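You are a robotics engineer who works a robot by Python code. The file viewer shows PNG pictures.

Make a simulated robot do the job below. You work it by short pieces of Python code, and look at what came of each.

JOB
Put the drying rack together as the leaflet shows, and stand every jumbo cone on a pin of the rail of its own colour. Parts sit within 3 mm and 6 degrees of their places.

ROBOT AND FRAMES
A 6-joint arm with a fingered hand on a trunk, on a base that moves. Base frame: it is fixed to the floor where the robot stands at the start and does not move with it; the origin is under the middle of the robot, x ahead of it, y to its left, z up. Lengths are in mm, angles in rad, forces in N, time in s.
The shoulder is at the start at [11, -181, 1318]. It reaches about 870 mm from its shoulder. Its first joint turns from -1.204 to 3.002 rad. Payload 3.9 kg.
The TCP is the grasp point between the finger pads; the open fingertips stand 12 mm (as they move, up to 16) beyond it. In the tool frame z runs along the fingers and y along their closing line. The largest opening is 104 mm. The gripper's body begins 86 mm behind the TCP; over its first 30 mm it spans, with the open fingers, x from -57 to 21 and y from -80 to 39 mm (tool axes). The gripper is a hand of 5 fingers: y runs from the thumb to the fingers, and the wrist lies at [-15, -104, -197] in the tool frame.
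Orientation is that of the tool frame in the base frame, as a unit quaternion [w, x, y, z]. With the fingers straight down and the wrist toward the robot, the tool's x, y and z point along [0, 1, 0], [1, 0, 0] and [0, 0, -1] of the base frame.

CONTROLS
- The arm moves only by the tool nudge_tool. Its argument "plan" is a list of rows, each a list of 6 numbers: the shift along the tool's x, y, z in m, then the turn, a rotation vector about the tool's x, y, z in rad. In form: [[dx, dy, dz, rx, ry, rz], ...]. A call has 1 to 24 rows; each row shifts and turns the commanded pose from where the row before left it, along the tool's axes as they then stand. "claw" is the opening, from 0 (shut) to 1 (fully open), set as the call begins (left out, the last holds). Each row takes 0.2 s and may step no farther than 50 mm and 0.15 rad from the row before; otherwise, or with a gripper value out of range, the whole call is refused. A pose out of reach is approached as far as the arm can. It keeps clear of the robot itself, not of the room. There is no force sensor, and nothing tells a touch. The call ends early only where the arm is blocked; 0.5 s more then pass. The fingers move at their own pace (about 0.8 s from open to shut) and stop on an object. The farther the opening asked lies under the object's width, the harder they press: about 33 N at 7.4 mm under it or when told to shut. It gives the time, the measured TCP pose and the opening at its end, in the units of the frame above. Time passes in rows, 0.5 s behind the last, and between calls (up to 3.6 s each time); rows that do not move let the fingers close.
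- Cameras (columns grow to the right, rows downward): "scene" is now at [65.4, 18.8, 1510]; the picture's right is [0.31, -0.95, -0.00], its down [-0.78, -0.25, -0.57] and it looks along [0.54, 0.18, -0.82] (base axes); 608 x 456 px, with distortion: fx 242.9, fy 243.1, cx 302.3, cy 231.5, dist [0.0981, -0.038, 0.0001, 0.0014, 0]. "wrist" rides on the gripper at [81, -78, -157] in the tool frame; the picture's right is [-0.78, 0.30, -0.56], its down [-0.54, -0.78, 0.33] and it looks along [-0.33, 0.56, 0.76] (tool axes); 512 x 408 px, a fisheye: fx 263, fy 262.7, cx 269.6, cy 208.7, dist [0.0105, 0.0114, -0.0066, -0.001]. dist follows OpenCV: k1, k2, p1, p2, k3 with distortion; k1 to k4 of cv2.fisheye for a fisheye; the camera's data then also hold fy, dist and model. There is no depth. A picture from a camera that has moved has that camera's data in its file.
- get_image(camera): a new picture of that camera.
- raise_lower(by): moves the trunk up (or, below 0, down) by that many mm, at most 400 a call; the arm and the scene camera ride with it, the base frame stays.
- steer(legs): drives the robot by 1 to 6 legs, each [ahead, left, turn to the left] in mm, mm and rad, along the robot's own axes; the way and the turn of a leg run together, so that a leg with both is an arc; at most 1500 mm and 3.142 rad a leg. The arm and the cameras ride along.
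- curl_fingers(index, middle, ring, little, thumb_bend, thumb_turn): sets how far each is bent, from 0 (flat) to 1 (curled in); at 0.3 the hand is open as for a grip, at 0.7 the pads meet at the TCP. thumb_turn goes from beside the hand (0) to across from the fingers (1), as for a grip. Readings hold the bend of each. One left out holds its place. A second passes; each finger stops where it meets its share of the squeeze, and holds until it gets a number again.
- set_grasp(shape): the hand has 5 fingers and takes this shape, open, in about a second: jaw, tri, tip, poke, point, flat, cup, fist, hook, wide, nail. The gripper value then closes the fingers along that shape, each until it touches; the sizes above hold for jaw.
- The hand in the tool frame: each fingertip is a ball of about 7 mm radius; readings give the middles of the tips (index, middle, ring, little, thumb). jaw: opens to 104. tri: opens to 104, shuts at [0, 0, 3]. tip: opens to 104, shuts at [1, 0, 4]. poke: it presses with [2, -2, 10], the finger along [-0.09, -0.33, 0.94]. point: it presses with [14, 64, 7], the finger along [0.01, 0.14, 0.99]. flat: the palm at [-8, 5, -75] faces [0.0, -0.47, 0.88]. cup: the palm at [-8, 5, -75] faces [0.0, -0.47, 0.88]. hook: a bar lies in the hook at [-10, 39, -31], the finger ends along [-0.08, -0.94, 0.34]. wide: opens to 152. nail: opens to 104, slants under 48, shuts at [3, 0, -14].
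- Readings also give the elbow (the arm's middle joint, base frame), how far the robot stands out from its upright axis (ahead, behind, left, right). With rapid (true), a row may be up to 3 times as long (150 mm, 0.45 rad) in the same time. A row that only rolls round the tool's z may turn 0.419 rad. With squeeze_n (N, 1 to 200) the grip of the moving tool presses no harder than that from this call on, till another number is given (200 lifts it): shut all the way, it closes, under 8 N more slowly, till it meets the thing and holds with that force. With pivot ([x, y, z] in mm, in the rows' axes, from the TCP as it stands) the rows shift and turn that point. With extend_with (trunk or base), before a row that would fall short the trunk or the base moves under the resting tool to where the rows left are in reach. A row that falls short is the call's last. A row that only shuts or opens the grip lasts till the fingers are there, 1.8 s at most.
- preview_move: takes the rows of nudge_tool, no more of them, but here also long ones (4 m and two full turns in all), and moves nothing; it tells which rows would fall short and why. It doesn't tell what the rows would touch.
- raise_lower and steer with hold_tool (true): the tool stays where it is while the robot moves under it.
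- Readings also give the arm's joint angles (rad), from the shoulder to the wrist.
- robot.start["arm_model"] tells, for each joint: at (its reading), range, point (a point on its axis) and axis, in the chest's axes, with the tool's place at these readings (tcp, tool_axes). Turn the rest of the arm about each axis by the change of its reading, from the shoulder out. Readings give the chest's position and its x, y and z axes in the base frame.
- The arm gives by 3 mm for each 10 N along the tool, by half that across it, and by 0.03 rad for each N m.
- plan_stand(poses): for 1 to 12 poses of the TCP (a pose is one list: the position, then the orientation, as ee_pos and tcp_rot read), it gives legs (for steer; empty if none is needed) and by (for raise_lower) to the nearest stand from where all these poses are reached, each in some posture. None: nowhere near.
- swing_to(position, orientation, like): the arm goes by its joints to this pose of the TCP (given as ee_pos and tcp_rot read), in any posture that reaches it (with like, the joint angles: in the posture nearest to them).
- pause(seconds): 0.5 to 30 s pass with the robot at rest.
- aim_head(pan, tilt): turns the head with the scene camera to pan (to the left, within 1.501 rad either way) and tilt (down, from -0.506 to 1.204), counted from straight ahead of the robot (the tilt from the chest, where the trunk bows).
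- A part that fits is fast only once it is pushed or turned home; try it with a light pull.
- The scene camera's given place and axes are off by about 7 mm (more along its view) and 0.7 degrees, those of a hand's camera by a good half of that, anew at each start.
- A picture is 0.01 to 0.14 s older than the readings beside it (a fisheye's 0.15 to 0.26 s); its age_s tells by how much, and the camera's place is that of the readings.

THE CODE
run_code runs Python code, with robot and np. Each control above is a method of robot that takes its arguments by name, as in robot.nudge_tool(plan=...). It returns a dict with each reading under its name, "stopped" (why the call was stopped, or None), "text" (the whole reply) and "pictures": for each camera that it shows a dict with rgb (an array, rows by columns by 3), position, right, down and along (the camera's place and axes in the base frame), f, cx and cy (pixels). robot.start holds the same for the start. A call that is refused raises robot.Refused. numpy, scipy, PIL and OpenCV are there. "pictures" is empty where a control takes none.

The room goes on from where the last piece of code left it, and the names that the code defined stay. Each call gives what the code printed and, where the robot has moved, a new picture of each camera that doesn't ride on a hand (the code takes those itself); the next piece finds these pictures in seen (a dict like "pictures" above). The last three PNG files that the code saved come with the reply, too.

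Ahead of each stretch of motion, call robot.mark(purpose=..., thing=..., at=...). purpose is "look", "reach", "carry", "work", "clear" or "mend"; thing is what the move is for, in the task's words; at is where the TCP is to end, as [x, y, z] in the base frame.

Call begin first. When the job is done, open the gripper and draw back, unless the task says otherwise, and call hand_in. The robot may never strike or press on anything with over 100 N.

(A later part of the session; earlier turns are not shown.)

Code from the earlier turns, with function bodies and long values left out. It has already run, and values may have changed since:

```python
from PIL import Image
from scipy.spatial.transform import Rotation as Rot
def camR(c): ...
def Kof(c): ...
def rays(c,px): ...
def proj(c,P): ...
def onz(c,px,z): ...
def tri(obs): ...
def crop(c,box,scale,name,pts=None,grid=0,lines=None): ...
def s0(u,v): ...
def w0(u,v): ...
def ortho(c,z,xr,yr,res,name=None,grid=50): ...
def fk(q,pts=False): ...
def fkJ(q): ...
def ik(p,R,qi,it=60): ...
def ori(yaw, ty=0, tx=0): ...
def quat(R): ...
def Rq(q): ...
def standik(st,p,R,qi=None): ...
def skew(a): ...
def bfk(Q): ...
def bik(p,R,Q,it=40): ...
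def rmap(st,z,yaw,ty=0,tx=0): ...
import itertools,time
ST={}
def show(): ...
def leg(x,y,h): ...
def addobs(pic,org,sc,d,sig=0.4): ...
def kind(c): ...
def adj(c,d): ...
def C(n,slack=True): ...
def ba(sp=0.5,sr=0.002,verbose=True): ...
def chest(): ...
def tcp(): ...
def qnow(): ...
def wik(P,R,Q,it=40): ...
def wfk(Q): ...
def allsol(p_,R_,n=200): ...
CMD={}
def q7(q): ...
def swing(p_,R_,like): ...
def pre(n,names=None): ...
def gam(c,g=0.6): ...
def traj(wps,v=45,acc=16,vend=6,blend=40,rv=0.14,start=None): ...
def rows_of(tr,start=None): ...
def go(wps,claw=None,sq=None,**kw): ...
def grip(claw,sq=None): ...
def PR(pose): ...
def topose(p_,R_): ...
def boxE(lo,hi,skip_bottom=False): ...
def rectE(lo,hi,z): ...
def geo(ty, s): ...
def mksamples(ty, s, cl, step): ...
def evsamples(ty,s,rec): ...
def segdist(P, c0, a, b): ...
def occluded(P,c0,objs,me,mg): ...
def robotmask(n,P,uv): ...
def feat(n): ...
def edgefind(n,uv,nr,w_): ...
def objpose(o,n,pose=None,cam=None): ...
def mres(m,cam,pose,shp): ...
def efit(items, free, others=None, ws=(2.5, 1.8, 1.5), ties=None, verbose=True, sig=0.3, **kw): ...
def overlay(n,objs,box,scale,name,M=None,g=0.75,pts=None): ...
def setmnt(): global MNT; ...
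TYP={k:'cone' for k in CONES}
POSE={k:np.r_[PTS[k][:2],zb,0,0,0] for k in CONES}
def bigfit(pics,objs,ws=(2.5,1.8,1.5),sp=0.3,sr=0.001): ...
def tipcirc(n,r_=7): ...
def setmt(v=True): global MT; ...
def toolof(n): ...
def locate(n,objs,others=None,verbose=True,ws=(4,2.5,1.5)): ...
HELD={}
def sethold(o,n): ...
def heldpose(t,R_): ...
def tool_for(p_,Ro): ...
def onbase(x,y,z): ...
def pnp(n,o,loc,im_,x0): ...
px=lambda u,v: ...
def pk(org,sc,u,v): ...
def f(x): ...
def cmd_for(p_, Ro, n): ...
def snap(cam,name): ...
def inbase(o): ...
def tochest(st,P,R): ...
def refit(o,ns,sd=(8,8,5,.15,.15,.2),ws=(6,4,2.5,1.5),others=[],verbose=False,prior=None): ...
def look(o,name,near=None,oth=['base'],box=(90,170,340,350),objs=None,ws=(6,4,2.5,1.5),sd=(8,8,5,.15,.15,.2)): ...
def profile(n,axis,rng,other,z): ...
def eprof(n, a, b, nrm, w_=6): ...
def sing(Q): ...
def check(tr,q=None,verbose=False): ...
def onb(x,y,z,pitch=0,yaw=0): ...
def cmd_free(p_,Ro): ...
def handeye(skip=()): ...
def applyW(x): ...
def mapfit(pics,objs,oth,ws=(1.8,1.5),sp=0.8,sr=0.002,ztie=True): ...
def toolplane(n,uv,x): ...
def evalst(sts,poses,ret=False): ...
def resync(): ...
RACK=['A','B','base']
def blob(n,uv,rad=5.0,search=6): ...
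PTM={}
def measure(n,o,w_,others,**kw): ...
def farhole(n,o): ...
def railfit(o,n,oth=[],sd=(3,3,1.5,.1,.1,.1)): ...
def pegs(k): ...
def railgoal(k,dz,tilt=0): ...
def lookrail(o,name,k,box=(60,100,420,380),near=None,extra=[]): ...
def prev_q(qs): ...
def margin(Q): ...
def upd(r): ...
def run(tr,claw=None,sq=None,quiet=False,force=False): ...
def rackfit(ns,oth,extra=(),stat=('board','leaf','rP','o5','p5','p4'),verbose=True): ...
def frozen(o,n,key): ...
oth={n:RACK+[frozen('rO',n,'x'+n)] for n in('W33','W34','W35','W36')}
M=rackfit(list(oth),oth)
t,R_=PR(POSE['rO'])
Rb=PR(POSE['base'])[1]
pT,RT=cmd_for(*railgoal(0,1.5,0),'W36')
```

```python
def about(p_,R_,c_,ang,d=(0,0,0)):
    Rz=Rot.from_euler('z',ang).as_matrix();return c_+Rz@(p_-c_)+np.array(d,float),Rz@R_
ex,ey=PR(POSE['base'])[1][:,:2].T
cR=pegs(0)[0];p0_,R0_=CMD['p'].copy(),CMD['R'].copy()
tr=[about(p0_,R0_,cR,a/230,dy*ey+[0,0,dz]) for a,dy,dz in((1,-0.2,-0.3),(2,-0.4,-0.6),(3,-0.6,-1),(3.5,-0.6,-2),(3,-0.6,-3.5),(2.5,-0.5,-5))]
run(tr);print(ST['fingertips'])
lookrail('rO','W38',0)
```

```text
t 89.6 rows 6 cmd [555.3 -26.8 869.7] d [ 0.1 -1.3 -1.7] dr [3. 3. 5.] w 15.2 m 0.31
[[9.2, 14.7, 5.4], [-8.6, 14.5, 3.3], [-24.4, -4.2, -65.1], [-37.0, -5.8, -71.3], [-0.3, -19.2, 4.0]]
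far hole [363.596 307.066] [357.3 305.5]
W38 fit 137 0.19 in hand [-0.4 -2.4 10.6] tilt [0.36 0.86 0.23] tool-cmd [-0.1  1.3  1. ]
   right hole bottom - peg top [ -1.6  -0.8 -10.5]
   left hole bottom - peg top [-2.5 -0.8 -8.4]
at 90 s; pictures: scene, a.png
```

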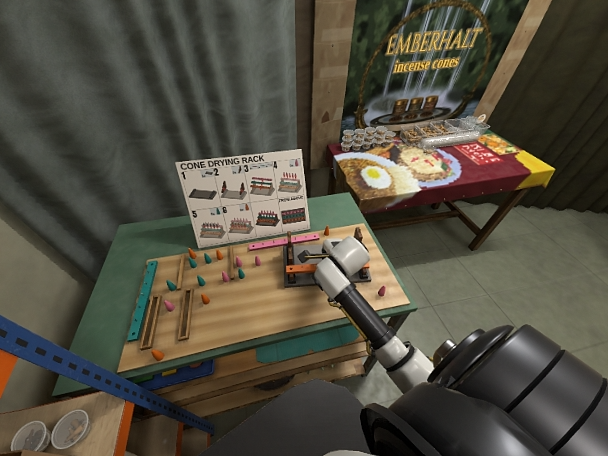

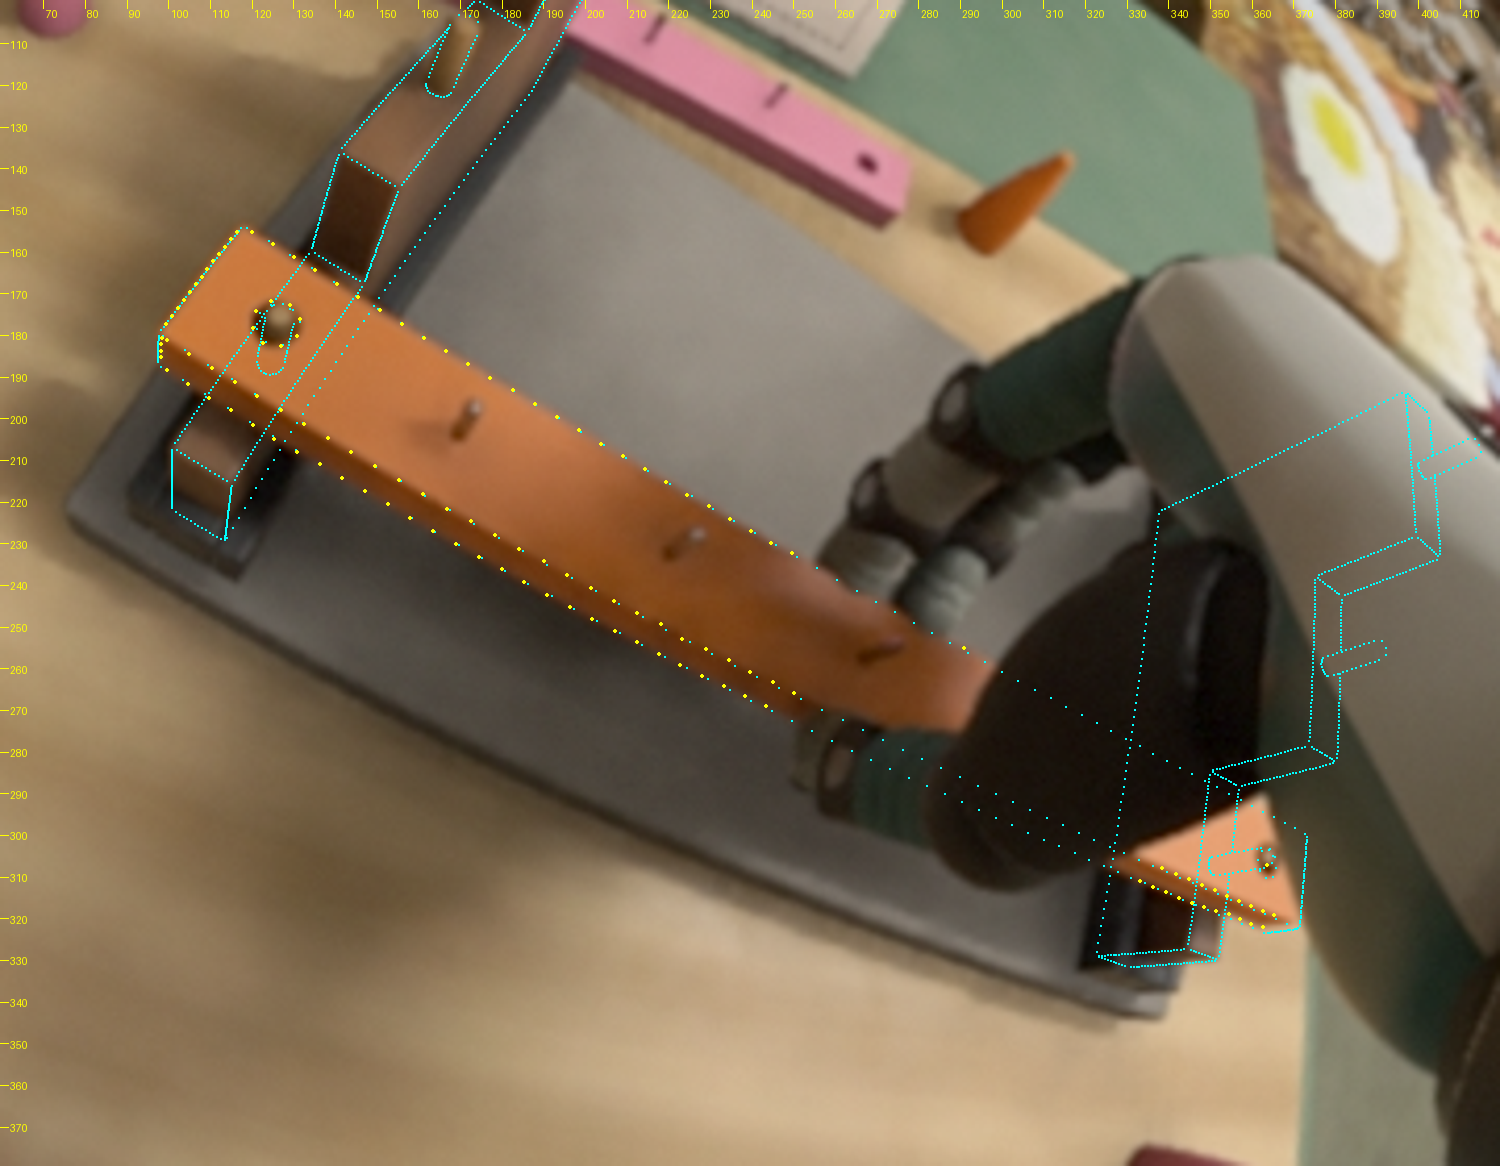

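```python
robot.mark(purpose='work',thing='orange rail',at=[float(v) for v in CMD['p']-[0,0,5]])
go([(CMD['p']+0.5*ex-[0,0,7],None)],v=3,acc=2,vend=1.5)
lookrail('rO','W39',0)
Image.open('a.png').save('b.png')
robot.mark(purpose='clear',thing='orange rail',at=[float(v) for v in CMD['p']+[0,0,90]])
grip(0.36)
W40=snap('wrist','W40');locate('W40',['p5','board','leaf','rP','o5','p4']+RACK,others=RACK+['rO'],verbose=False);print(toolof('W40')[0]-CMD['p'])
POSE['rO']=topose(*railgoal(0,-15.8));print(POSE['rO']);M,a,b=refit('rO',['W40'],sd=(1,1,1,.005,.02,.01),ws=(3,1.5),others=RACK);print(a,b,POSE['rO'],inbase('rO'))
overlay('W40',['rO','A','B'],(60,100,420,380),4.1,'a.png',M)
```

```text
t 90.7 rows 4 cmd [555.8 -26.9 862.7] d [ 0.6 -0.9  2.4] dr [ 4. -1.  5.] w 15.4 m 0.3
far hole [364.329 305.912] [363.7 306.8]
W39 fit 137 0.17 in hand [-0.4 -2.3  9.5] tilt [0.64 2.43 0.44] tool-cmd [-0.3  1.9  3.9]
   right hole bottom - peg top [ -0.9  -0.2 -14.1]
   left hole bottom - peg top [ -2.6  -0.2 -10.9]
t 92.0 w 39.3 tips [[8.3, 25.5, 4.2], [-8.2, 26.1, 4.1], [-25.2, -5.8, -58.1], [-36.0, -8.7, -62.0], [0.3, -26.3, 3.6]] d [ 0.1  1.4 -1.7]
[ 0.004  2.18  -0.674]
peg span 229.6 [ 538.1 -138.4  869.8] [572.7  88.6 869.2]
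[555.389 -24.891 853.717   0.      0.     -0.151]
141 0.24 [554.962 -24.079 854.745   0.003   0.011  -0.15 ] [-46.7    0.46  44.75   0.1    0.65   0.05]
at 92 s; pictures: scene, b.png, a.png
```

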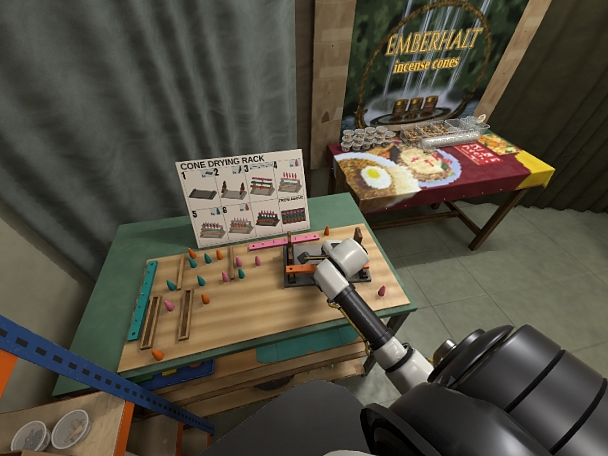

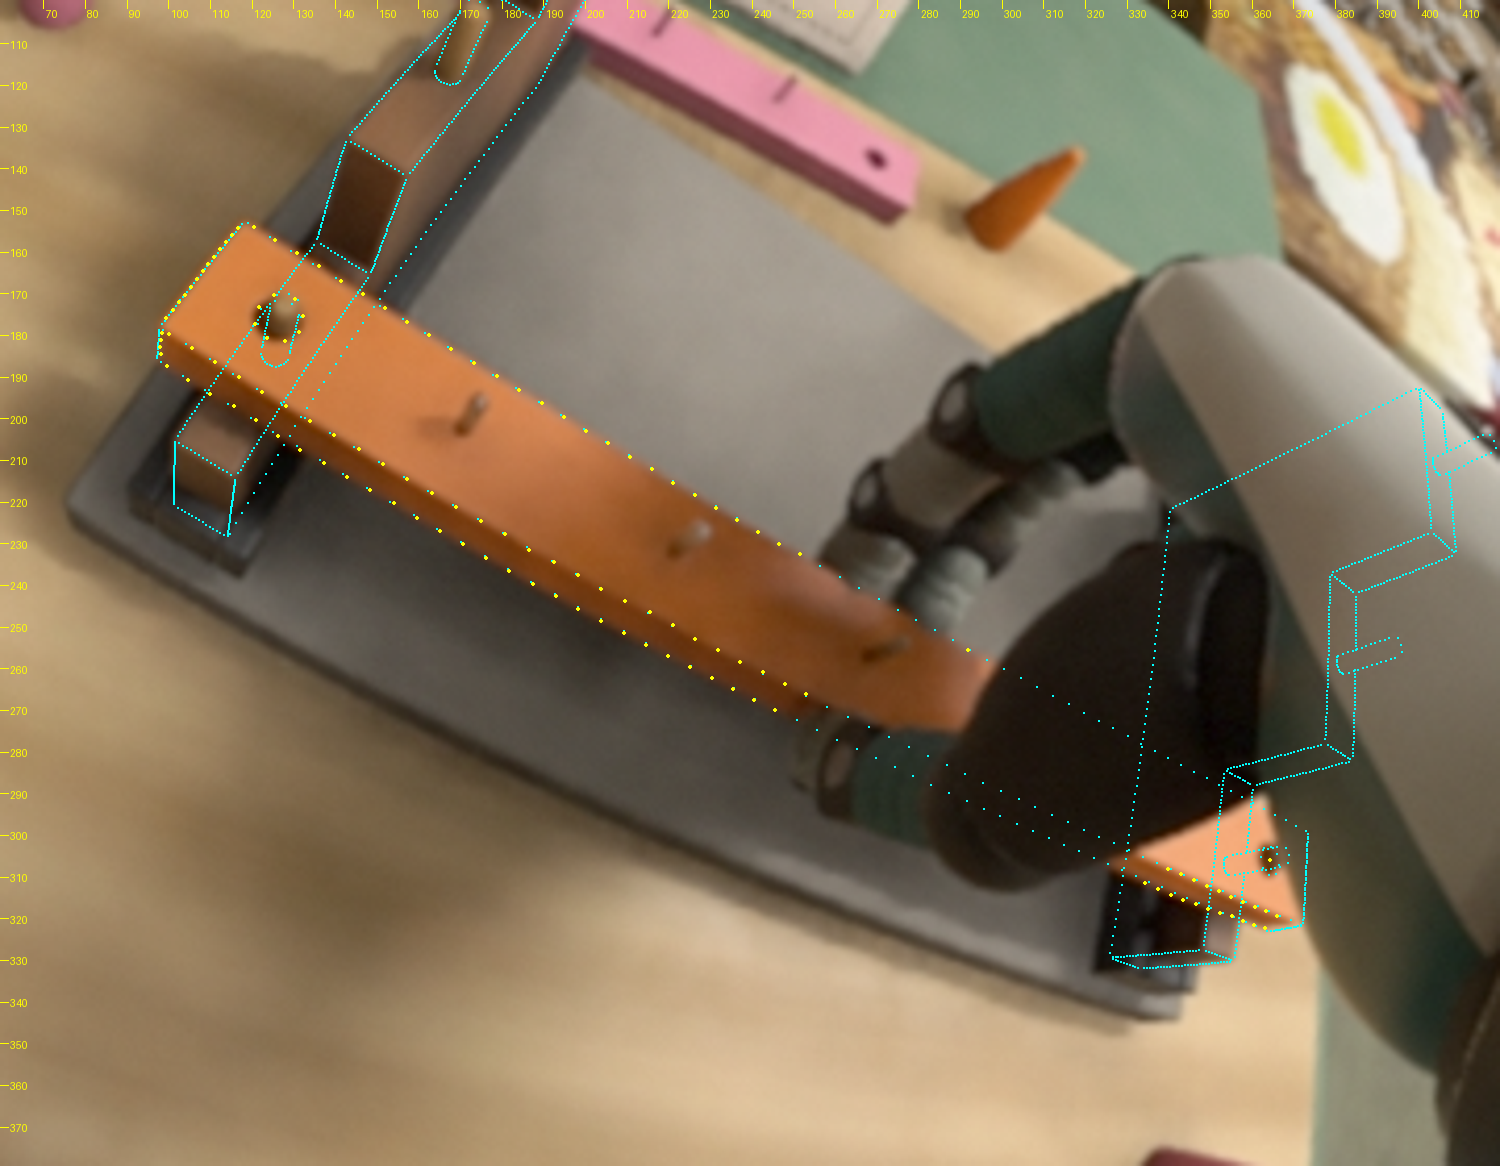

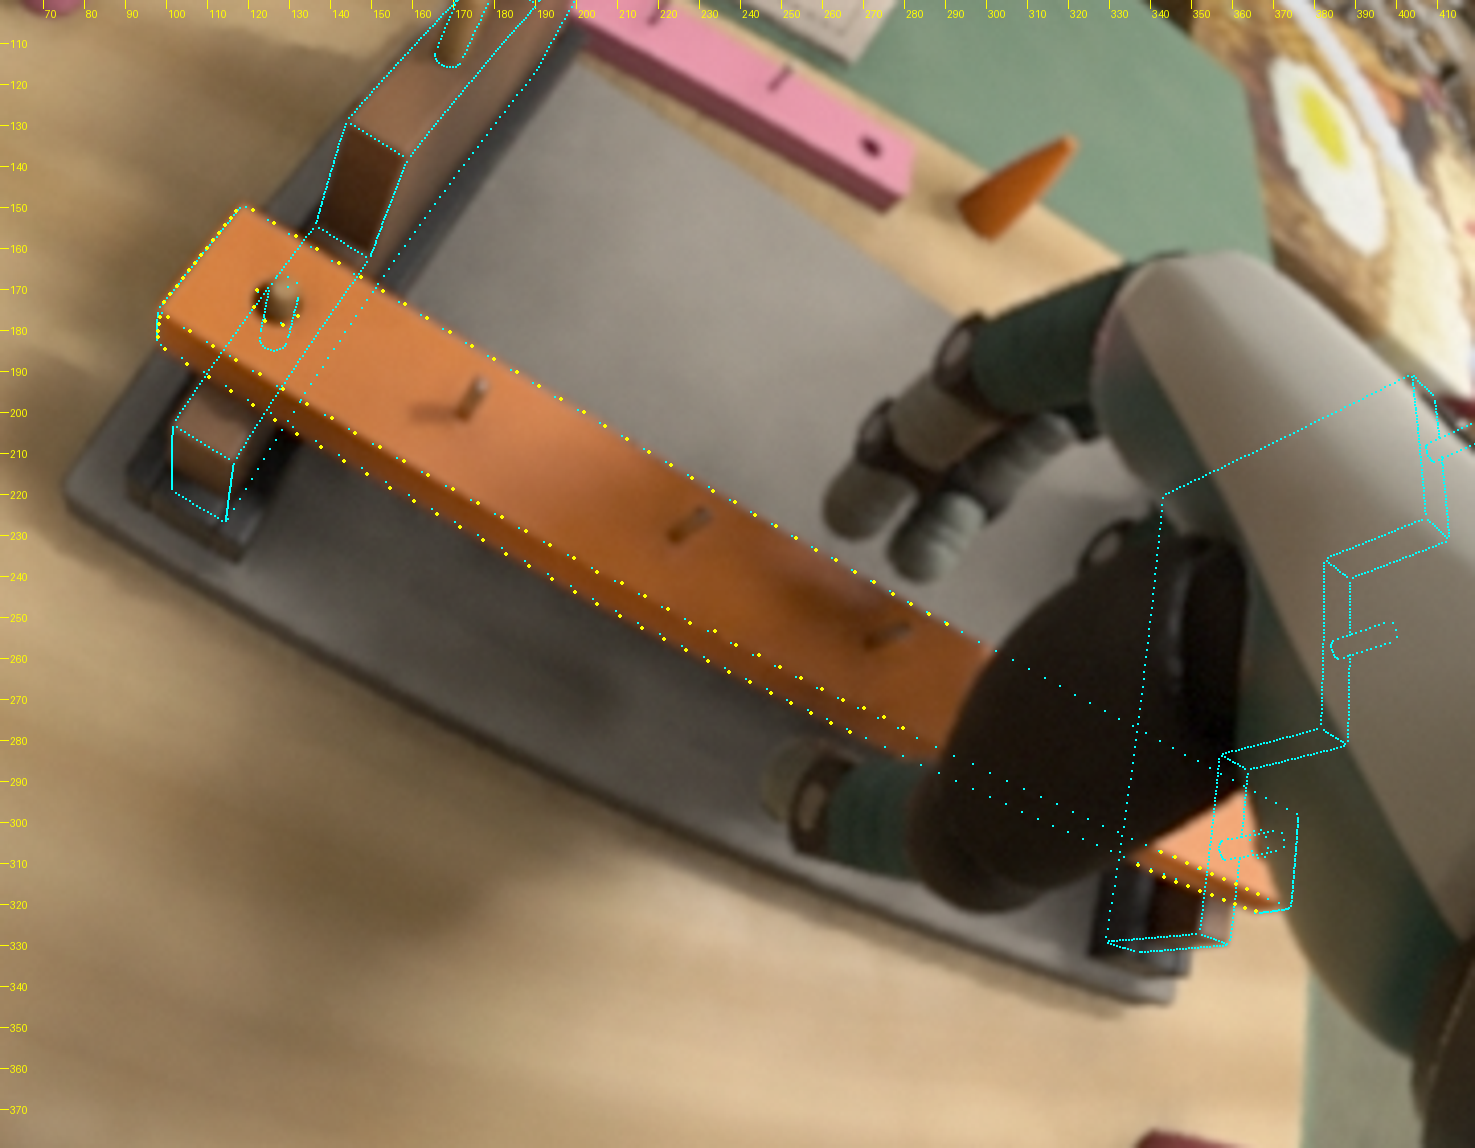

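```python
PS=[('Tpick',[615,533,822],[ori(89)]),('Tup',[615,533,900],[ori(89)]),('Tmid',[600,400,950],[ori(70)]),('Tplace',[602,-32,895],[ori(-8.5)]),('Thov',[602,-32,960],[ori(-8.5)]),
('Ppick',[728,46,822],[ori(-1)]),('Pup',[728,46,960],[ori(-1)]),('Pplace',[642,-75,925],[ori(-8.5)])]
sts=list(itertools.product([50,70,85],[185,205],[0.3,0.4,0.5,0.6,0.7,0.8],[1250,1280,1304]))
M_,O=evalst(sts,PS);print([n for n,_,_ in PS])
for i in range(len(sts)):
    if M_[i,:3].min()>0.1 and sts[i][1]==185:print(sts[i],M_[i].round(2))
print()
for i in np.argsort(-M_[:,3:].min(1))[:6]: print(sts[i],M_[i].round(2))
print(ST['stands out'])
```

```text
['Tpick', 'Tup', 'Tmid', 'Tplace', 'Thov', 'Ppick', 'Pup', 'Pplace']
(50, 185, 0.7, 1250) [ 0.22  0.21  0.26 -0.99 -1.03  0.6  -0.34 -1.21]
(50, 185, 0.8, 1250) [ 0.29  0.3   0.32 -1.08 -1.14  0.31 -0.86 -1.39]
(50, 185, 0.8, 1280) [ 0.3   0.29  0.38 -0.99 -1.13  0.51 -0.77 -1.29]
(50, 185, 0.8, 1304) [ 0.19  0.29  0.36 -0.89 -1.09  0.61 -0.64 -1.13]
(70, 185, 0.7, 1250) [ 0.17  0.16  0.21 -0.96 -1.    0.54 -0.48 -1.21]
(70, 185, 0.7, 1280) [ 0.18  0.16  0.19 -0.86 -0.99  0.68 -0.33 -1.14]
(70, 185, 0.7, 1304) [ 0.13  0.16  0.18 -0.75 -0.97  0.65  0.14 -1.03]
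(70, 185, 0.8, 1250) [ 0.24  0.25  0.29 -1.01 -1.1   0.18 -0.91 -1.35]
(70, 185, 0.8, 1280) [ 0.25  0.25  0.33 -0.94 -1.06  0.44 -0.85 -1.25]
(70, 185, 0.8, 1304) [ 0.25  0.24  0.31 -0.88 -1.02  0.58 -0.74 -1.06]
(85, 185, 0.7, 1250) [ 0.13  0.12  0.16 -0.93 -0.99  0.49 -0.58 -1.2 ]
(85, 185, 0.7, 1280) [ 0.14  0.12  0.15 -0.84 -0.97  0.64 -0.44 -1.12]
(85, 185, 0.7, 1304) [ 0.16  0.13  0.14 -0.74 -0.94  0.65 -0.06 -1.05]
(85, 185, 0.8, 1250) [ 0.21  0.22  0.27 -0.95 -1.01  0.05 -0.94 -1.31]
(85, 185, 0.8, 1280) [ 0.21  0.21  0.29 -0.91 -0.98  0.39 -0.89 -1.17]
(85, 185, 0.8, 1304) [ 0.22  0.21  0.27 -0.85 -0.96  0.55 -0.8  -1.05]

(50, 205, 0.3, 1280) [-0.61 -0.5  -0.15  0.5   0.43  0.39  0.46  0.6 ]
(50, 205, 0.3, 1304) [-0.67 -0.53 -0.14  0.45  0.5   0.38  0.44  0.66]
(50, 185, 0.4, 1304) [-0.62 -0.48 -0.08  0.52  0.37  0.43  0.52  0.51]
(70, 205, 0.3, 1280) [-0.57 -0.54 -0.43  0.48  0.38  0.37  0.44  0.52]
(70, 205, 0.3, 1304) [-0.62 -0.53 -0.38  0.43  0.45  0.36  0.42  0.6 ]
(50, 205, 0.3, 1250) [-0.55 -0.49 -0.34  0.53  0.35  0.4   0.48  0.51]
[466.0, 321.0, 284.0, 423.0]
at 92 s; pictures: none, as the robot has not moved
```

```python
go([(CMD['p']+[0,0,35],None),([590,0,965],ori(20))],v=40,acc=14,vend=12,blend=20)
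robot.mark(purpose='reach',thing='teal rail',at=[615,533,822])
r=upd(robot.steer(legs=[leg(55,185,0.75)]));show();resync()
RT_=ori(np.degrees(POSE['rT'][5]))
tr=traj([([614,525,940],RT_),([615,533,858],RT_)],v=45,acc=14,vend=5,blend=35);print(check(tr),len(tr))
run(tr)
W41=snap('wrist','W41');S41=snap('scene','S41')
locate('W41',['o1','p1','t1','t2','t3','o2','o3','board','rT'],others=['rT']);print(toolof('W41')[0]-CMD['p'])
rT0=POSE['rT'].copy();rT0[2]=POSE['base'][2];print(refit('rT',['W41'],sd=(2,2,.5,1e-4,1e-4,.01),ws=(2.5,1.5),prior=rT0)[1:],POSE['rT'],POSE['board'])
overlay('W41',['rT','o1','p1','t1','t2','t3','o2','o3'],(40,100,400,400),4.1,'a.png')
```

```text
t 93.8 rows 7 cmd [590.   0. 965.] d [ 0.6 -0.9 -0.7] dr [-1. -2.  6.] w 39.2 m 0.32
t 95.8 tcp [622.1, 238.5, 964.3] q [0.0, 0.387, 0.922, 0.001] w 39.2 base [59.2, 186.8, 0.741] chest [41.2, 163.3, 1302.1] J [ 0.086  0.592  2.079  0.51  -1.435  0.248]
{'margin': 0.23, 'err': 0.0, 'step': 0.2, 'elbowz': 1010, 'sing': 51, 'q': array([ 0.84, -0.05,  0.77,  0.44, -1.15, -0.86])} 12
t 98.7 rows 12 cmd [615. 533. 858.] d [ 2.2  2.1 -0.3] dr [2. 4. 0.] w 39.2 m 0.23
('slk', 'W41') [ 1.3  0.4 -2.  -0.8 -2.5 -1.7] +- [0.2 0.4 0.2 1.6 1.1 0.8]
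W41 326 med 0.16; 
[ 2.436 -0.07  -0.421]
(144, 0.12) [615.198 531.661 808.985  -0.      0.      1.551] [587.512 156.291 808.541  -0.     -0.     -0.007]
at 99 s; pictures: scene, a.png
```

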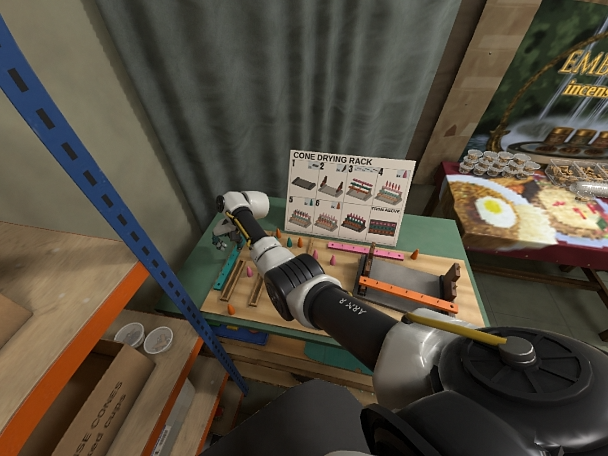

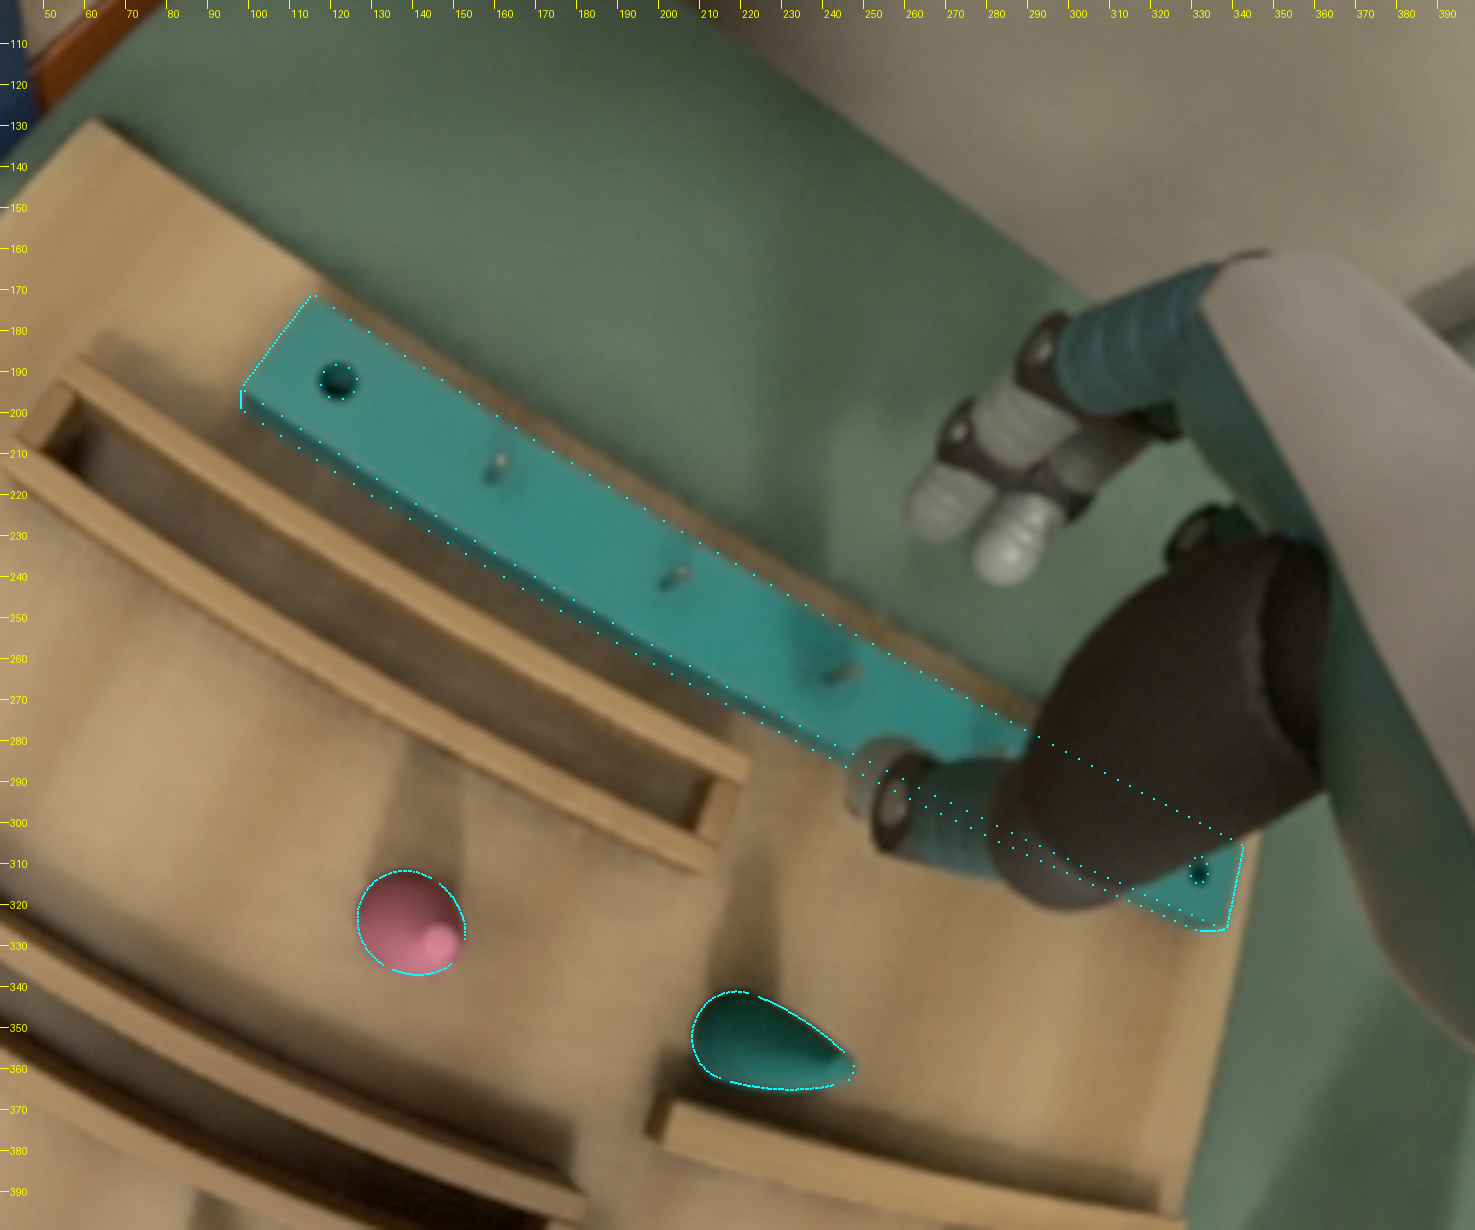

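```python
go([([617,533.6,821],RT_)],v=14,acc=8,vend=3)
grip(0,sq=12)
W42=snap('wrist','W42')
locate('W42',['o1','p1','t1','t2','t3','o2','o3','board'],others=['rT']);print(toolof('W42')[0]-CMD['p'])
M,a,b=refit('rT',['W42'],sd=(5,5,.2,.002,.002,.05),ws=(6,4,2.5,1.5));print(a,b,POSE['rT']);sethold('rT','W42');print(HELD)
overlay('W42',['rT','p1','t1'],(60,100,400,400),4.3,'b.png',M)
H0=dict(HELD)
robot.mark(purpose='carry',thing='teal rail',at=[602,-32,895])
tr=traj([(CMD['p']+[0,0,25],None),([612,520,905],None),([610,300,965],ori(42))],v=38,acc=8,vend=12,blend=30,rv=0.12);print(check(tr),len(tr),[p_.round() for p_,_ in tr])
run(tr);print(ST['fingertips'])
W43=snap('wrist','W43');POSE['rT']=heldpose(*toolof('W43'))
overlay('W43',['rT'],(60,100,400,400),4.3,'a.png')
```

```text
t 100.0 rows 5 cmd [617.  533.6 821. ] d [ 2.5  0.6 -0.6] dr [2. 4. 0.] w 39.3 m 0.17
t 100.9 w 19.9 tips [[8.8, 16.1, 4.4], [-8.1, 14.0, 4.1], [-24.7, -7.2, -55.7], [-36.1, -7.8, -61.4], [0.0, -23.0, 3.8]] d [2.8 1.2 0.2]
('slk', 'W42') [-0.9  0.9 -0.5  0.2  1.1  0.5] +- [0.2 0.3 0.2 1.9 1.4 0.8]
W42 173 med 0.22; 
[ 2.92  -0.824 -0.109]
136 0.15 [615.323 531.696 808.961  -0.     -0.      1.55 ]
{'o': 'rT', 'p': array([ 4.549, -1.13 , 11.944]), 'R': array([[-0.   ,  1.   ,  0.003],
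       [ 1.   ,  0.   , -0.003],
       [-0.003,  0.003, -1.   ]])}
{'margin': 0.21, 'err': 0.0, 'step': 0.2, 'elbowz': 1000, 'sing': 28, 'q': array([ 0.24,  0.26,  1.99,  0.24, -1.57,  0.12])} 13 [array([617., 534., 829.]), array([617., 533., 844.]), array([615., 529., 866.]), array([613., 520., 893.]), array([612., 498., 911.]), array([612., 468., 919.]), array([611., 438., 927.]), array([611., 407., 936.]), array([611., 377., 944.]), array([610., 348., 952.]), array([610., 326., 958.]), array([610., 310., 962.]), array([610., 300., 965.])]
t 104.0 rows 13 cmd [610. 300. 965.] d [ 1.9 -0.2 -2. ] dr [-2.  1.  2.] w 14.7 m 0.21
[[7.5, 12.6, 5.0], [-8.4, 13.5, 4.0], [-25.3, -3.5, -66.2], [-36.3, -4.9, -70.7], [-0.6, -19.7, 2.4]]
at 104 s; pictures: scene, b.png, a.png
```

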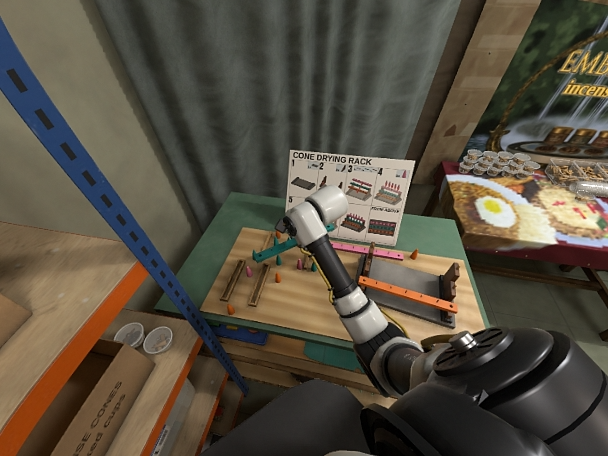

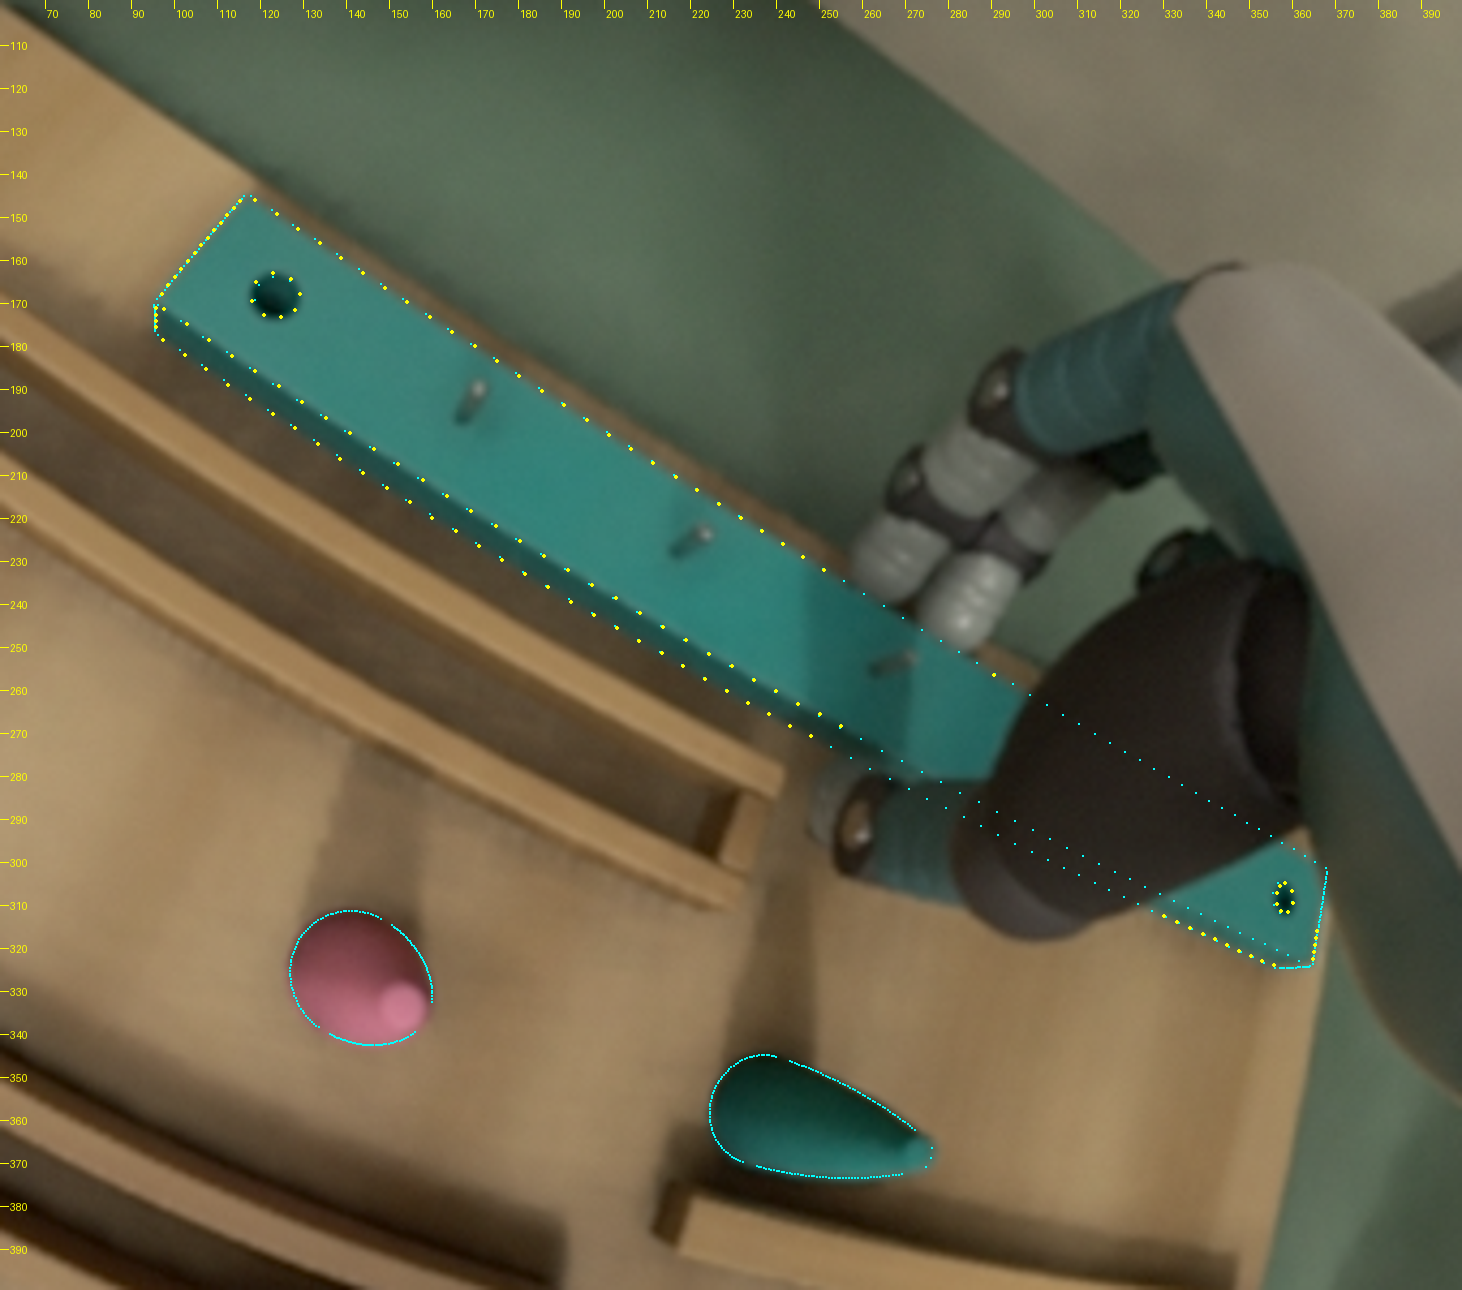

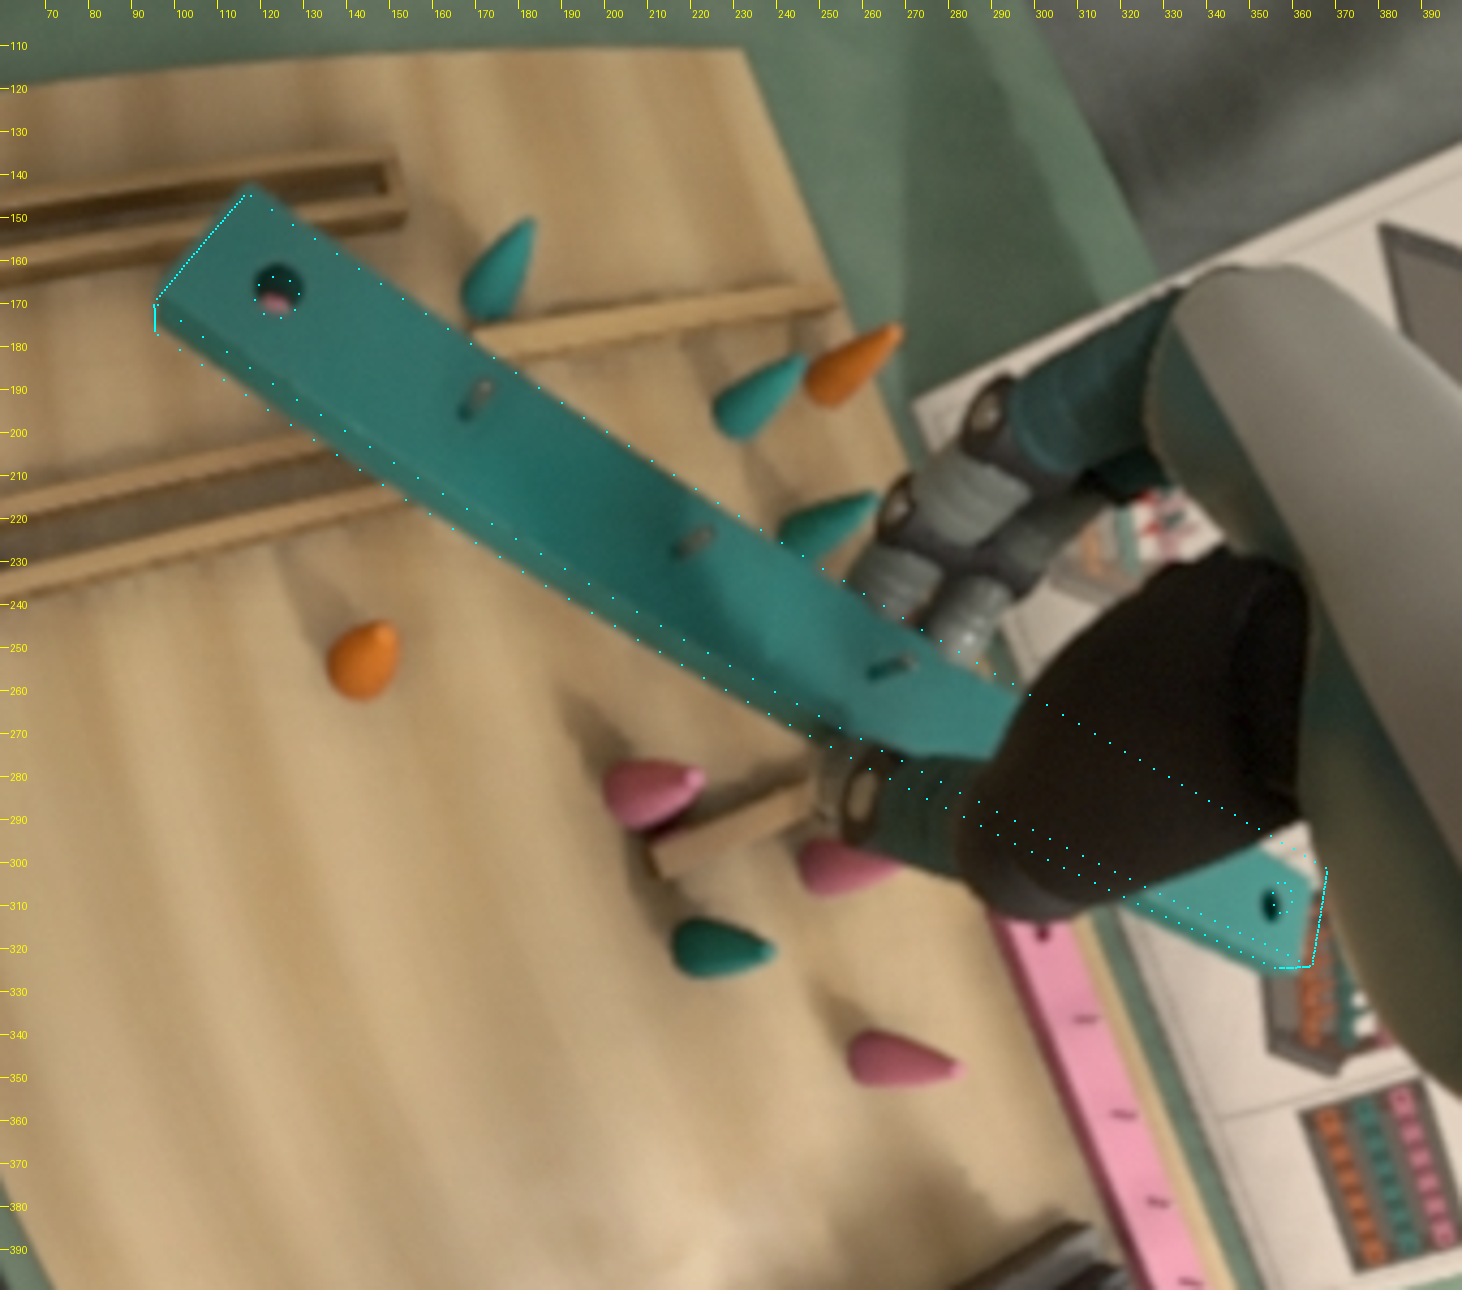

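```python
def railfit(o,n,oth=[],sd=(2,2,0.5,.1,.1,.1),prior=None):
    farhole(n,o);pr=POSE[o].copy() if prior is None else prior
    if (n,o) in PTM:
        efit([(n,o)],{('pose',o):(pr,list(sd))},oth,ws=(8,5),verbose=False,sig=1.0)
    M,a,b=refit(o,[n],ws=(5,2.5,1.5),others=oth,sd=sd,prior=pr);return M,a,b
def lookrail(o,name,k,box=(60,100,420,380),near=None,extra=[]):
    snap('wrist',name);POSE[o]=heldpose(*toolof(name));locate(name,(near or ['p5','board','leaf','rP','o5','p4','p3','t5','p2'])+RACK+extra,others=RACK+[o]+extra,verbose=False)
    t,R_=toolof(name);POSE[o]=heldpose(t,R_);pr=POSE[o].copy();pr[:3]=t+R_@np.r_[HELD['p'][:2],H0['p'][2]]
    M,a,b=railfit(o,name,sd=(2,2,0.15,.1,.03,.1),prior=pr);sethold(o,name);t,R_=PR(POSE[o]);Rb=PR(POSE['base'])[1]
    print(name,'fit',a,b,'in hand',HELD['p'].round(1),'tilt',np.degrees(Rot.from_matrix(Rb.T@R_).as_rotvec()).round(2),'tool-cmd',(toolof(name)[0]-CMD['p']).round(1))
    for sg,pg,nm in zip((-1,1),pegs(k),('right','left')):print('  ',nm,'hole bottom - peg top',((t+R_@[0,sg*114.8,0]-pg)@Rb).round(1))
    overlay(name,[o,'A','B'],box,1500/(box[2]-box[0]),'a.png',M)
locate('W43',['o2','p2','t5','p4','t1','t3','o3','board','leaf','rP'],others=['rT'],verbose=False)
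POSE['rT']=heldpose(*toolof('W43'));print(railfit('rT','W43')[1:]);sethold('rT','W43');print(HELD)
r=upd(robot.steer(legs=[leg(52,190,0.33)]));show();resync()
pT,RT=tool_for(*railgoal(1,7))
tr=traj([([pT[0]-3,pT[1],958],RT),(pT,RT)],v=30,acc=9,vend=3,blend=20,rv=0.1);print(check(tr),len(tr))
run(tr);print(ST['fingertips'])
lookrail('rT','W44',1,extra=['rO'])
```

```text
far hole [354.959 310.273] [357.8 308.2]
(149, 0.2)
{'o': 'rT', 'p': array([ 4.952, -2.185, 12.182]), 'R': array([[-0.009,  1.   , -0.022],
       [ 1.   ,  0.009,  0.019],
       [ 0.019, -0.022, -1.   ]])}
t 105.6 tcp [602.5, 69.3, 964.5] q [0.001, 0.585, 0.811, 0.0] w 14.7 base [51.6, 188.5, 0.332] chest [24.7, 177.0, 1303.0] J [ 0.248  0.25   1.991  0.223 -1.574  0.105]
peg span 229.6 [ 583.8 -145.2  899.7] [618.3  81.7 899.2]
{'margin': 0.39, 'err': 0.0, 'step': 0.11, 'elbowz': 1001, 'sing': 68, 'q': array([ 0.06,  0.46,  1.92,  0.1 , -1.39,  0.58])} 9
t 107.7 rows 9 cmd [602.3 -36.7 918.8] d [0.6 2.4 0.2] dr [ 3. -3. -1.] w 14.7 m 0.39
[[7.5, 12.6, 5.0], [-8.4, 13.5, 4.0], [-25.3, -3.5, -66.2], [-36.3, -4.9, -70.7], [-0.3, -20.2, 4.1]]
far hole [355.683 311.2  ] [354.9 310.3]
W44 fit 154 0.08 in hand [ 4.6 -2.3 12. ] tilt [ 0.04  1.03 -0.46] tool-cmd [-1.1  2.4  3.5]
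   right hole bottom - peg top [-2.5  2.  10.4]
   left hole bottom - peg top [-0.6  2.  11.1]
at 108 s; pictures: scene, a.png
```

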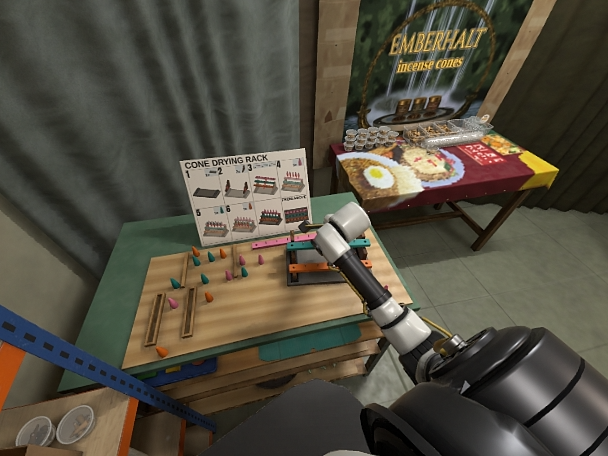

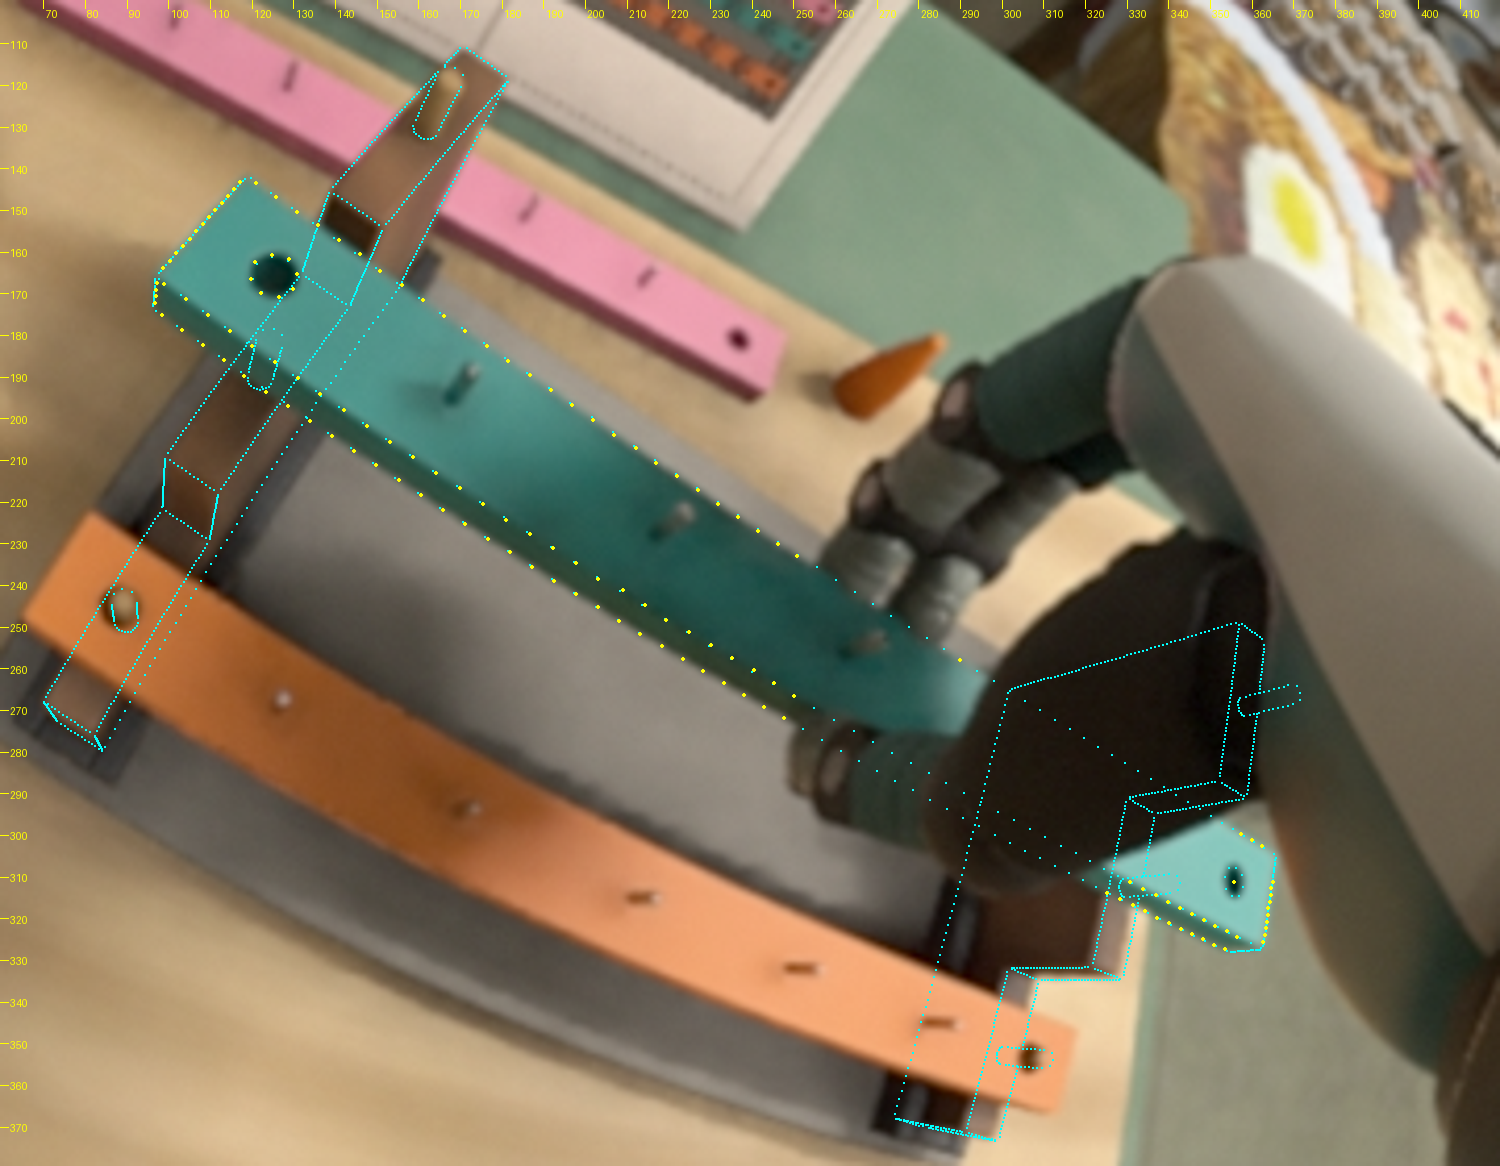

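```python
oth={'W44':RACK+['rT','rO']};M=rackfit(['W44'],oth,extra=['rO'])
t,R_=toolof('W44');POSE['rT']=heldpose(t,R_)
pT,RT=cmd_for(*railgoal(1,2.5),'W44')
go([(pT+[0,0,3],RT),(pT,RT)],v=4,acc=3,vend=2,rv=0.02,blend=1);print(ST['fingertips'])
lookrail('rT','W45',1,extra=['rO'])
```

```text
base [601.079 -31.605 810.012  -0.      0.     -0.15 ] A [  -0.51 -113.58   13.8     0.59    0.19    0.49] B [ -0.02 115.28  13.18   0.44   0.09   0.18]
peg span 229.1 [ 583.7 -144.6  899.7] [618.3  81.8 899. ]
t 108.8 rows 4 cmd [603.3 -38.6 909.8] d [-0.   2.4 -0.8] dr [ 2.  4. -0.] w 14.7 m 0.46
[[7.5, 12.6, 5.0], [-8.4, 13.5, 4.0], [-25.3, -3.5, -66.2], [-36.3, -4.9, -70.7], [0.0, -21.2, 4.4]]
far hole [357.065 311.131] [355.7 311.2]
W45 fit 150 0.11 in hand [ 4.5 -2.5 12. ] tilt [-0.97  0.5  -0.  ] tool-cmd [-0.2  2.3  0.2]
   right hole bottom - peg top [ 0.9 -0.5  0.3]
   left hole bottom - peg top [ 0.5  0.  -3. ]
at 109 s; pictures: scene, a.png
```

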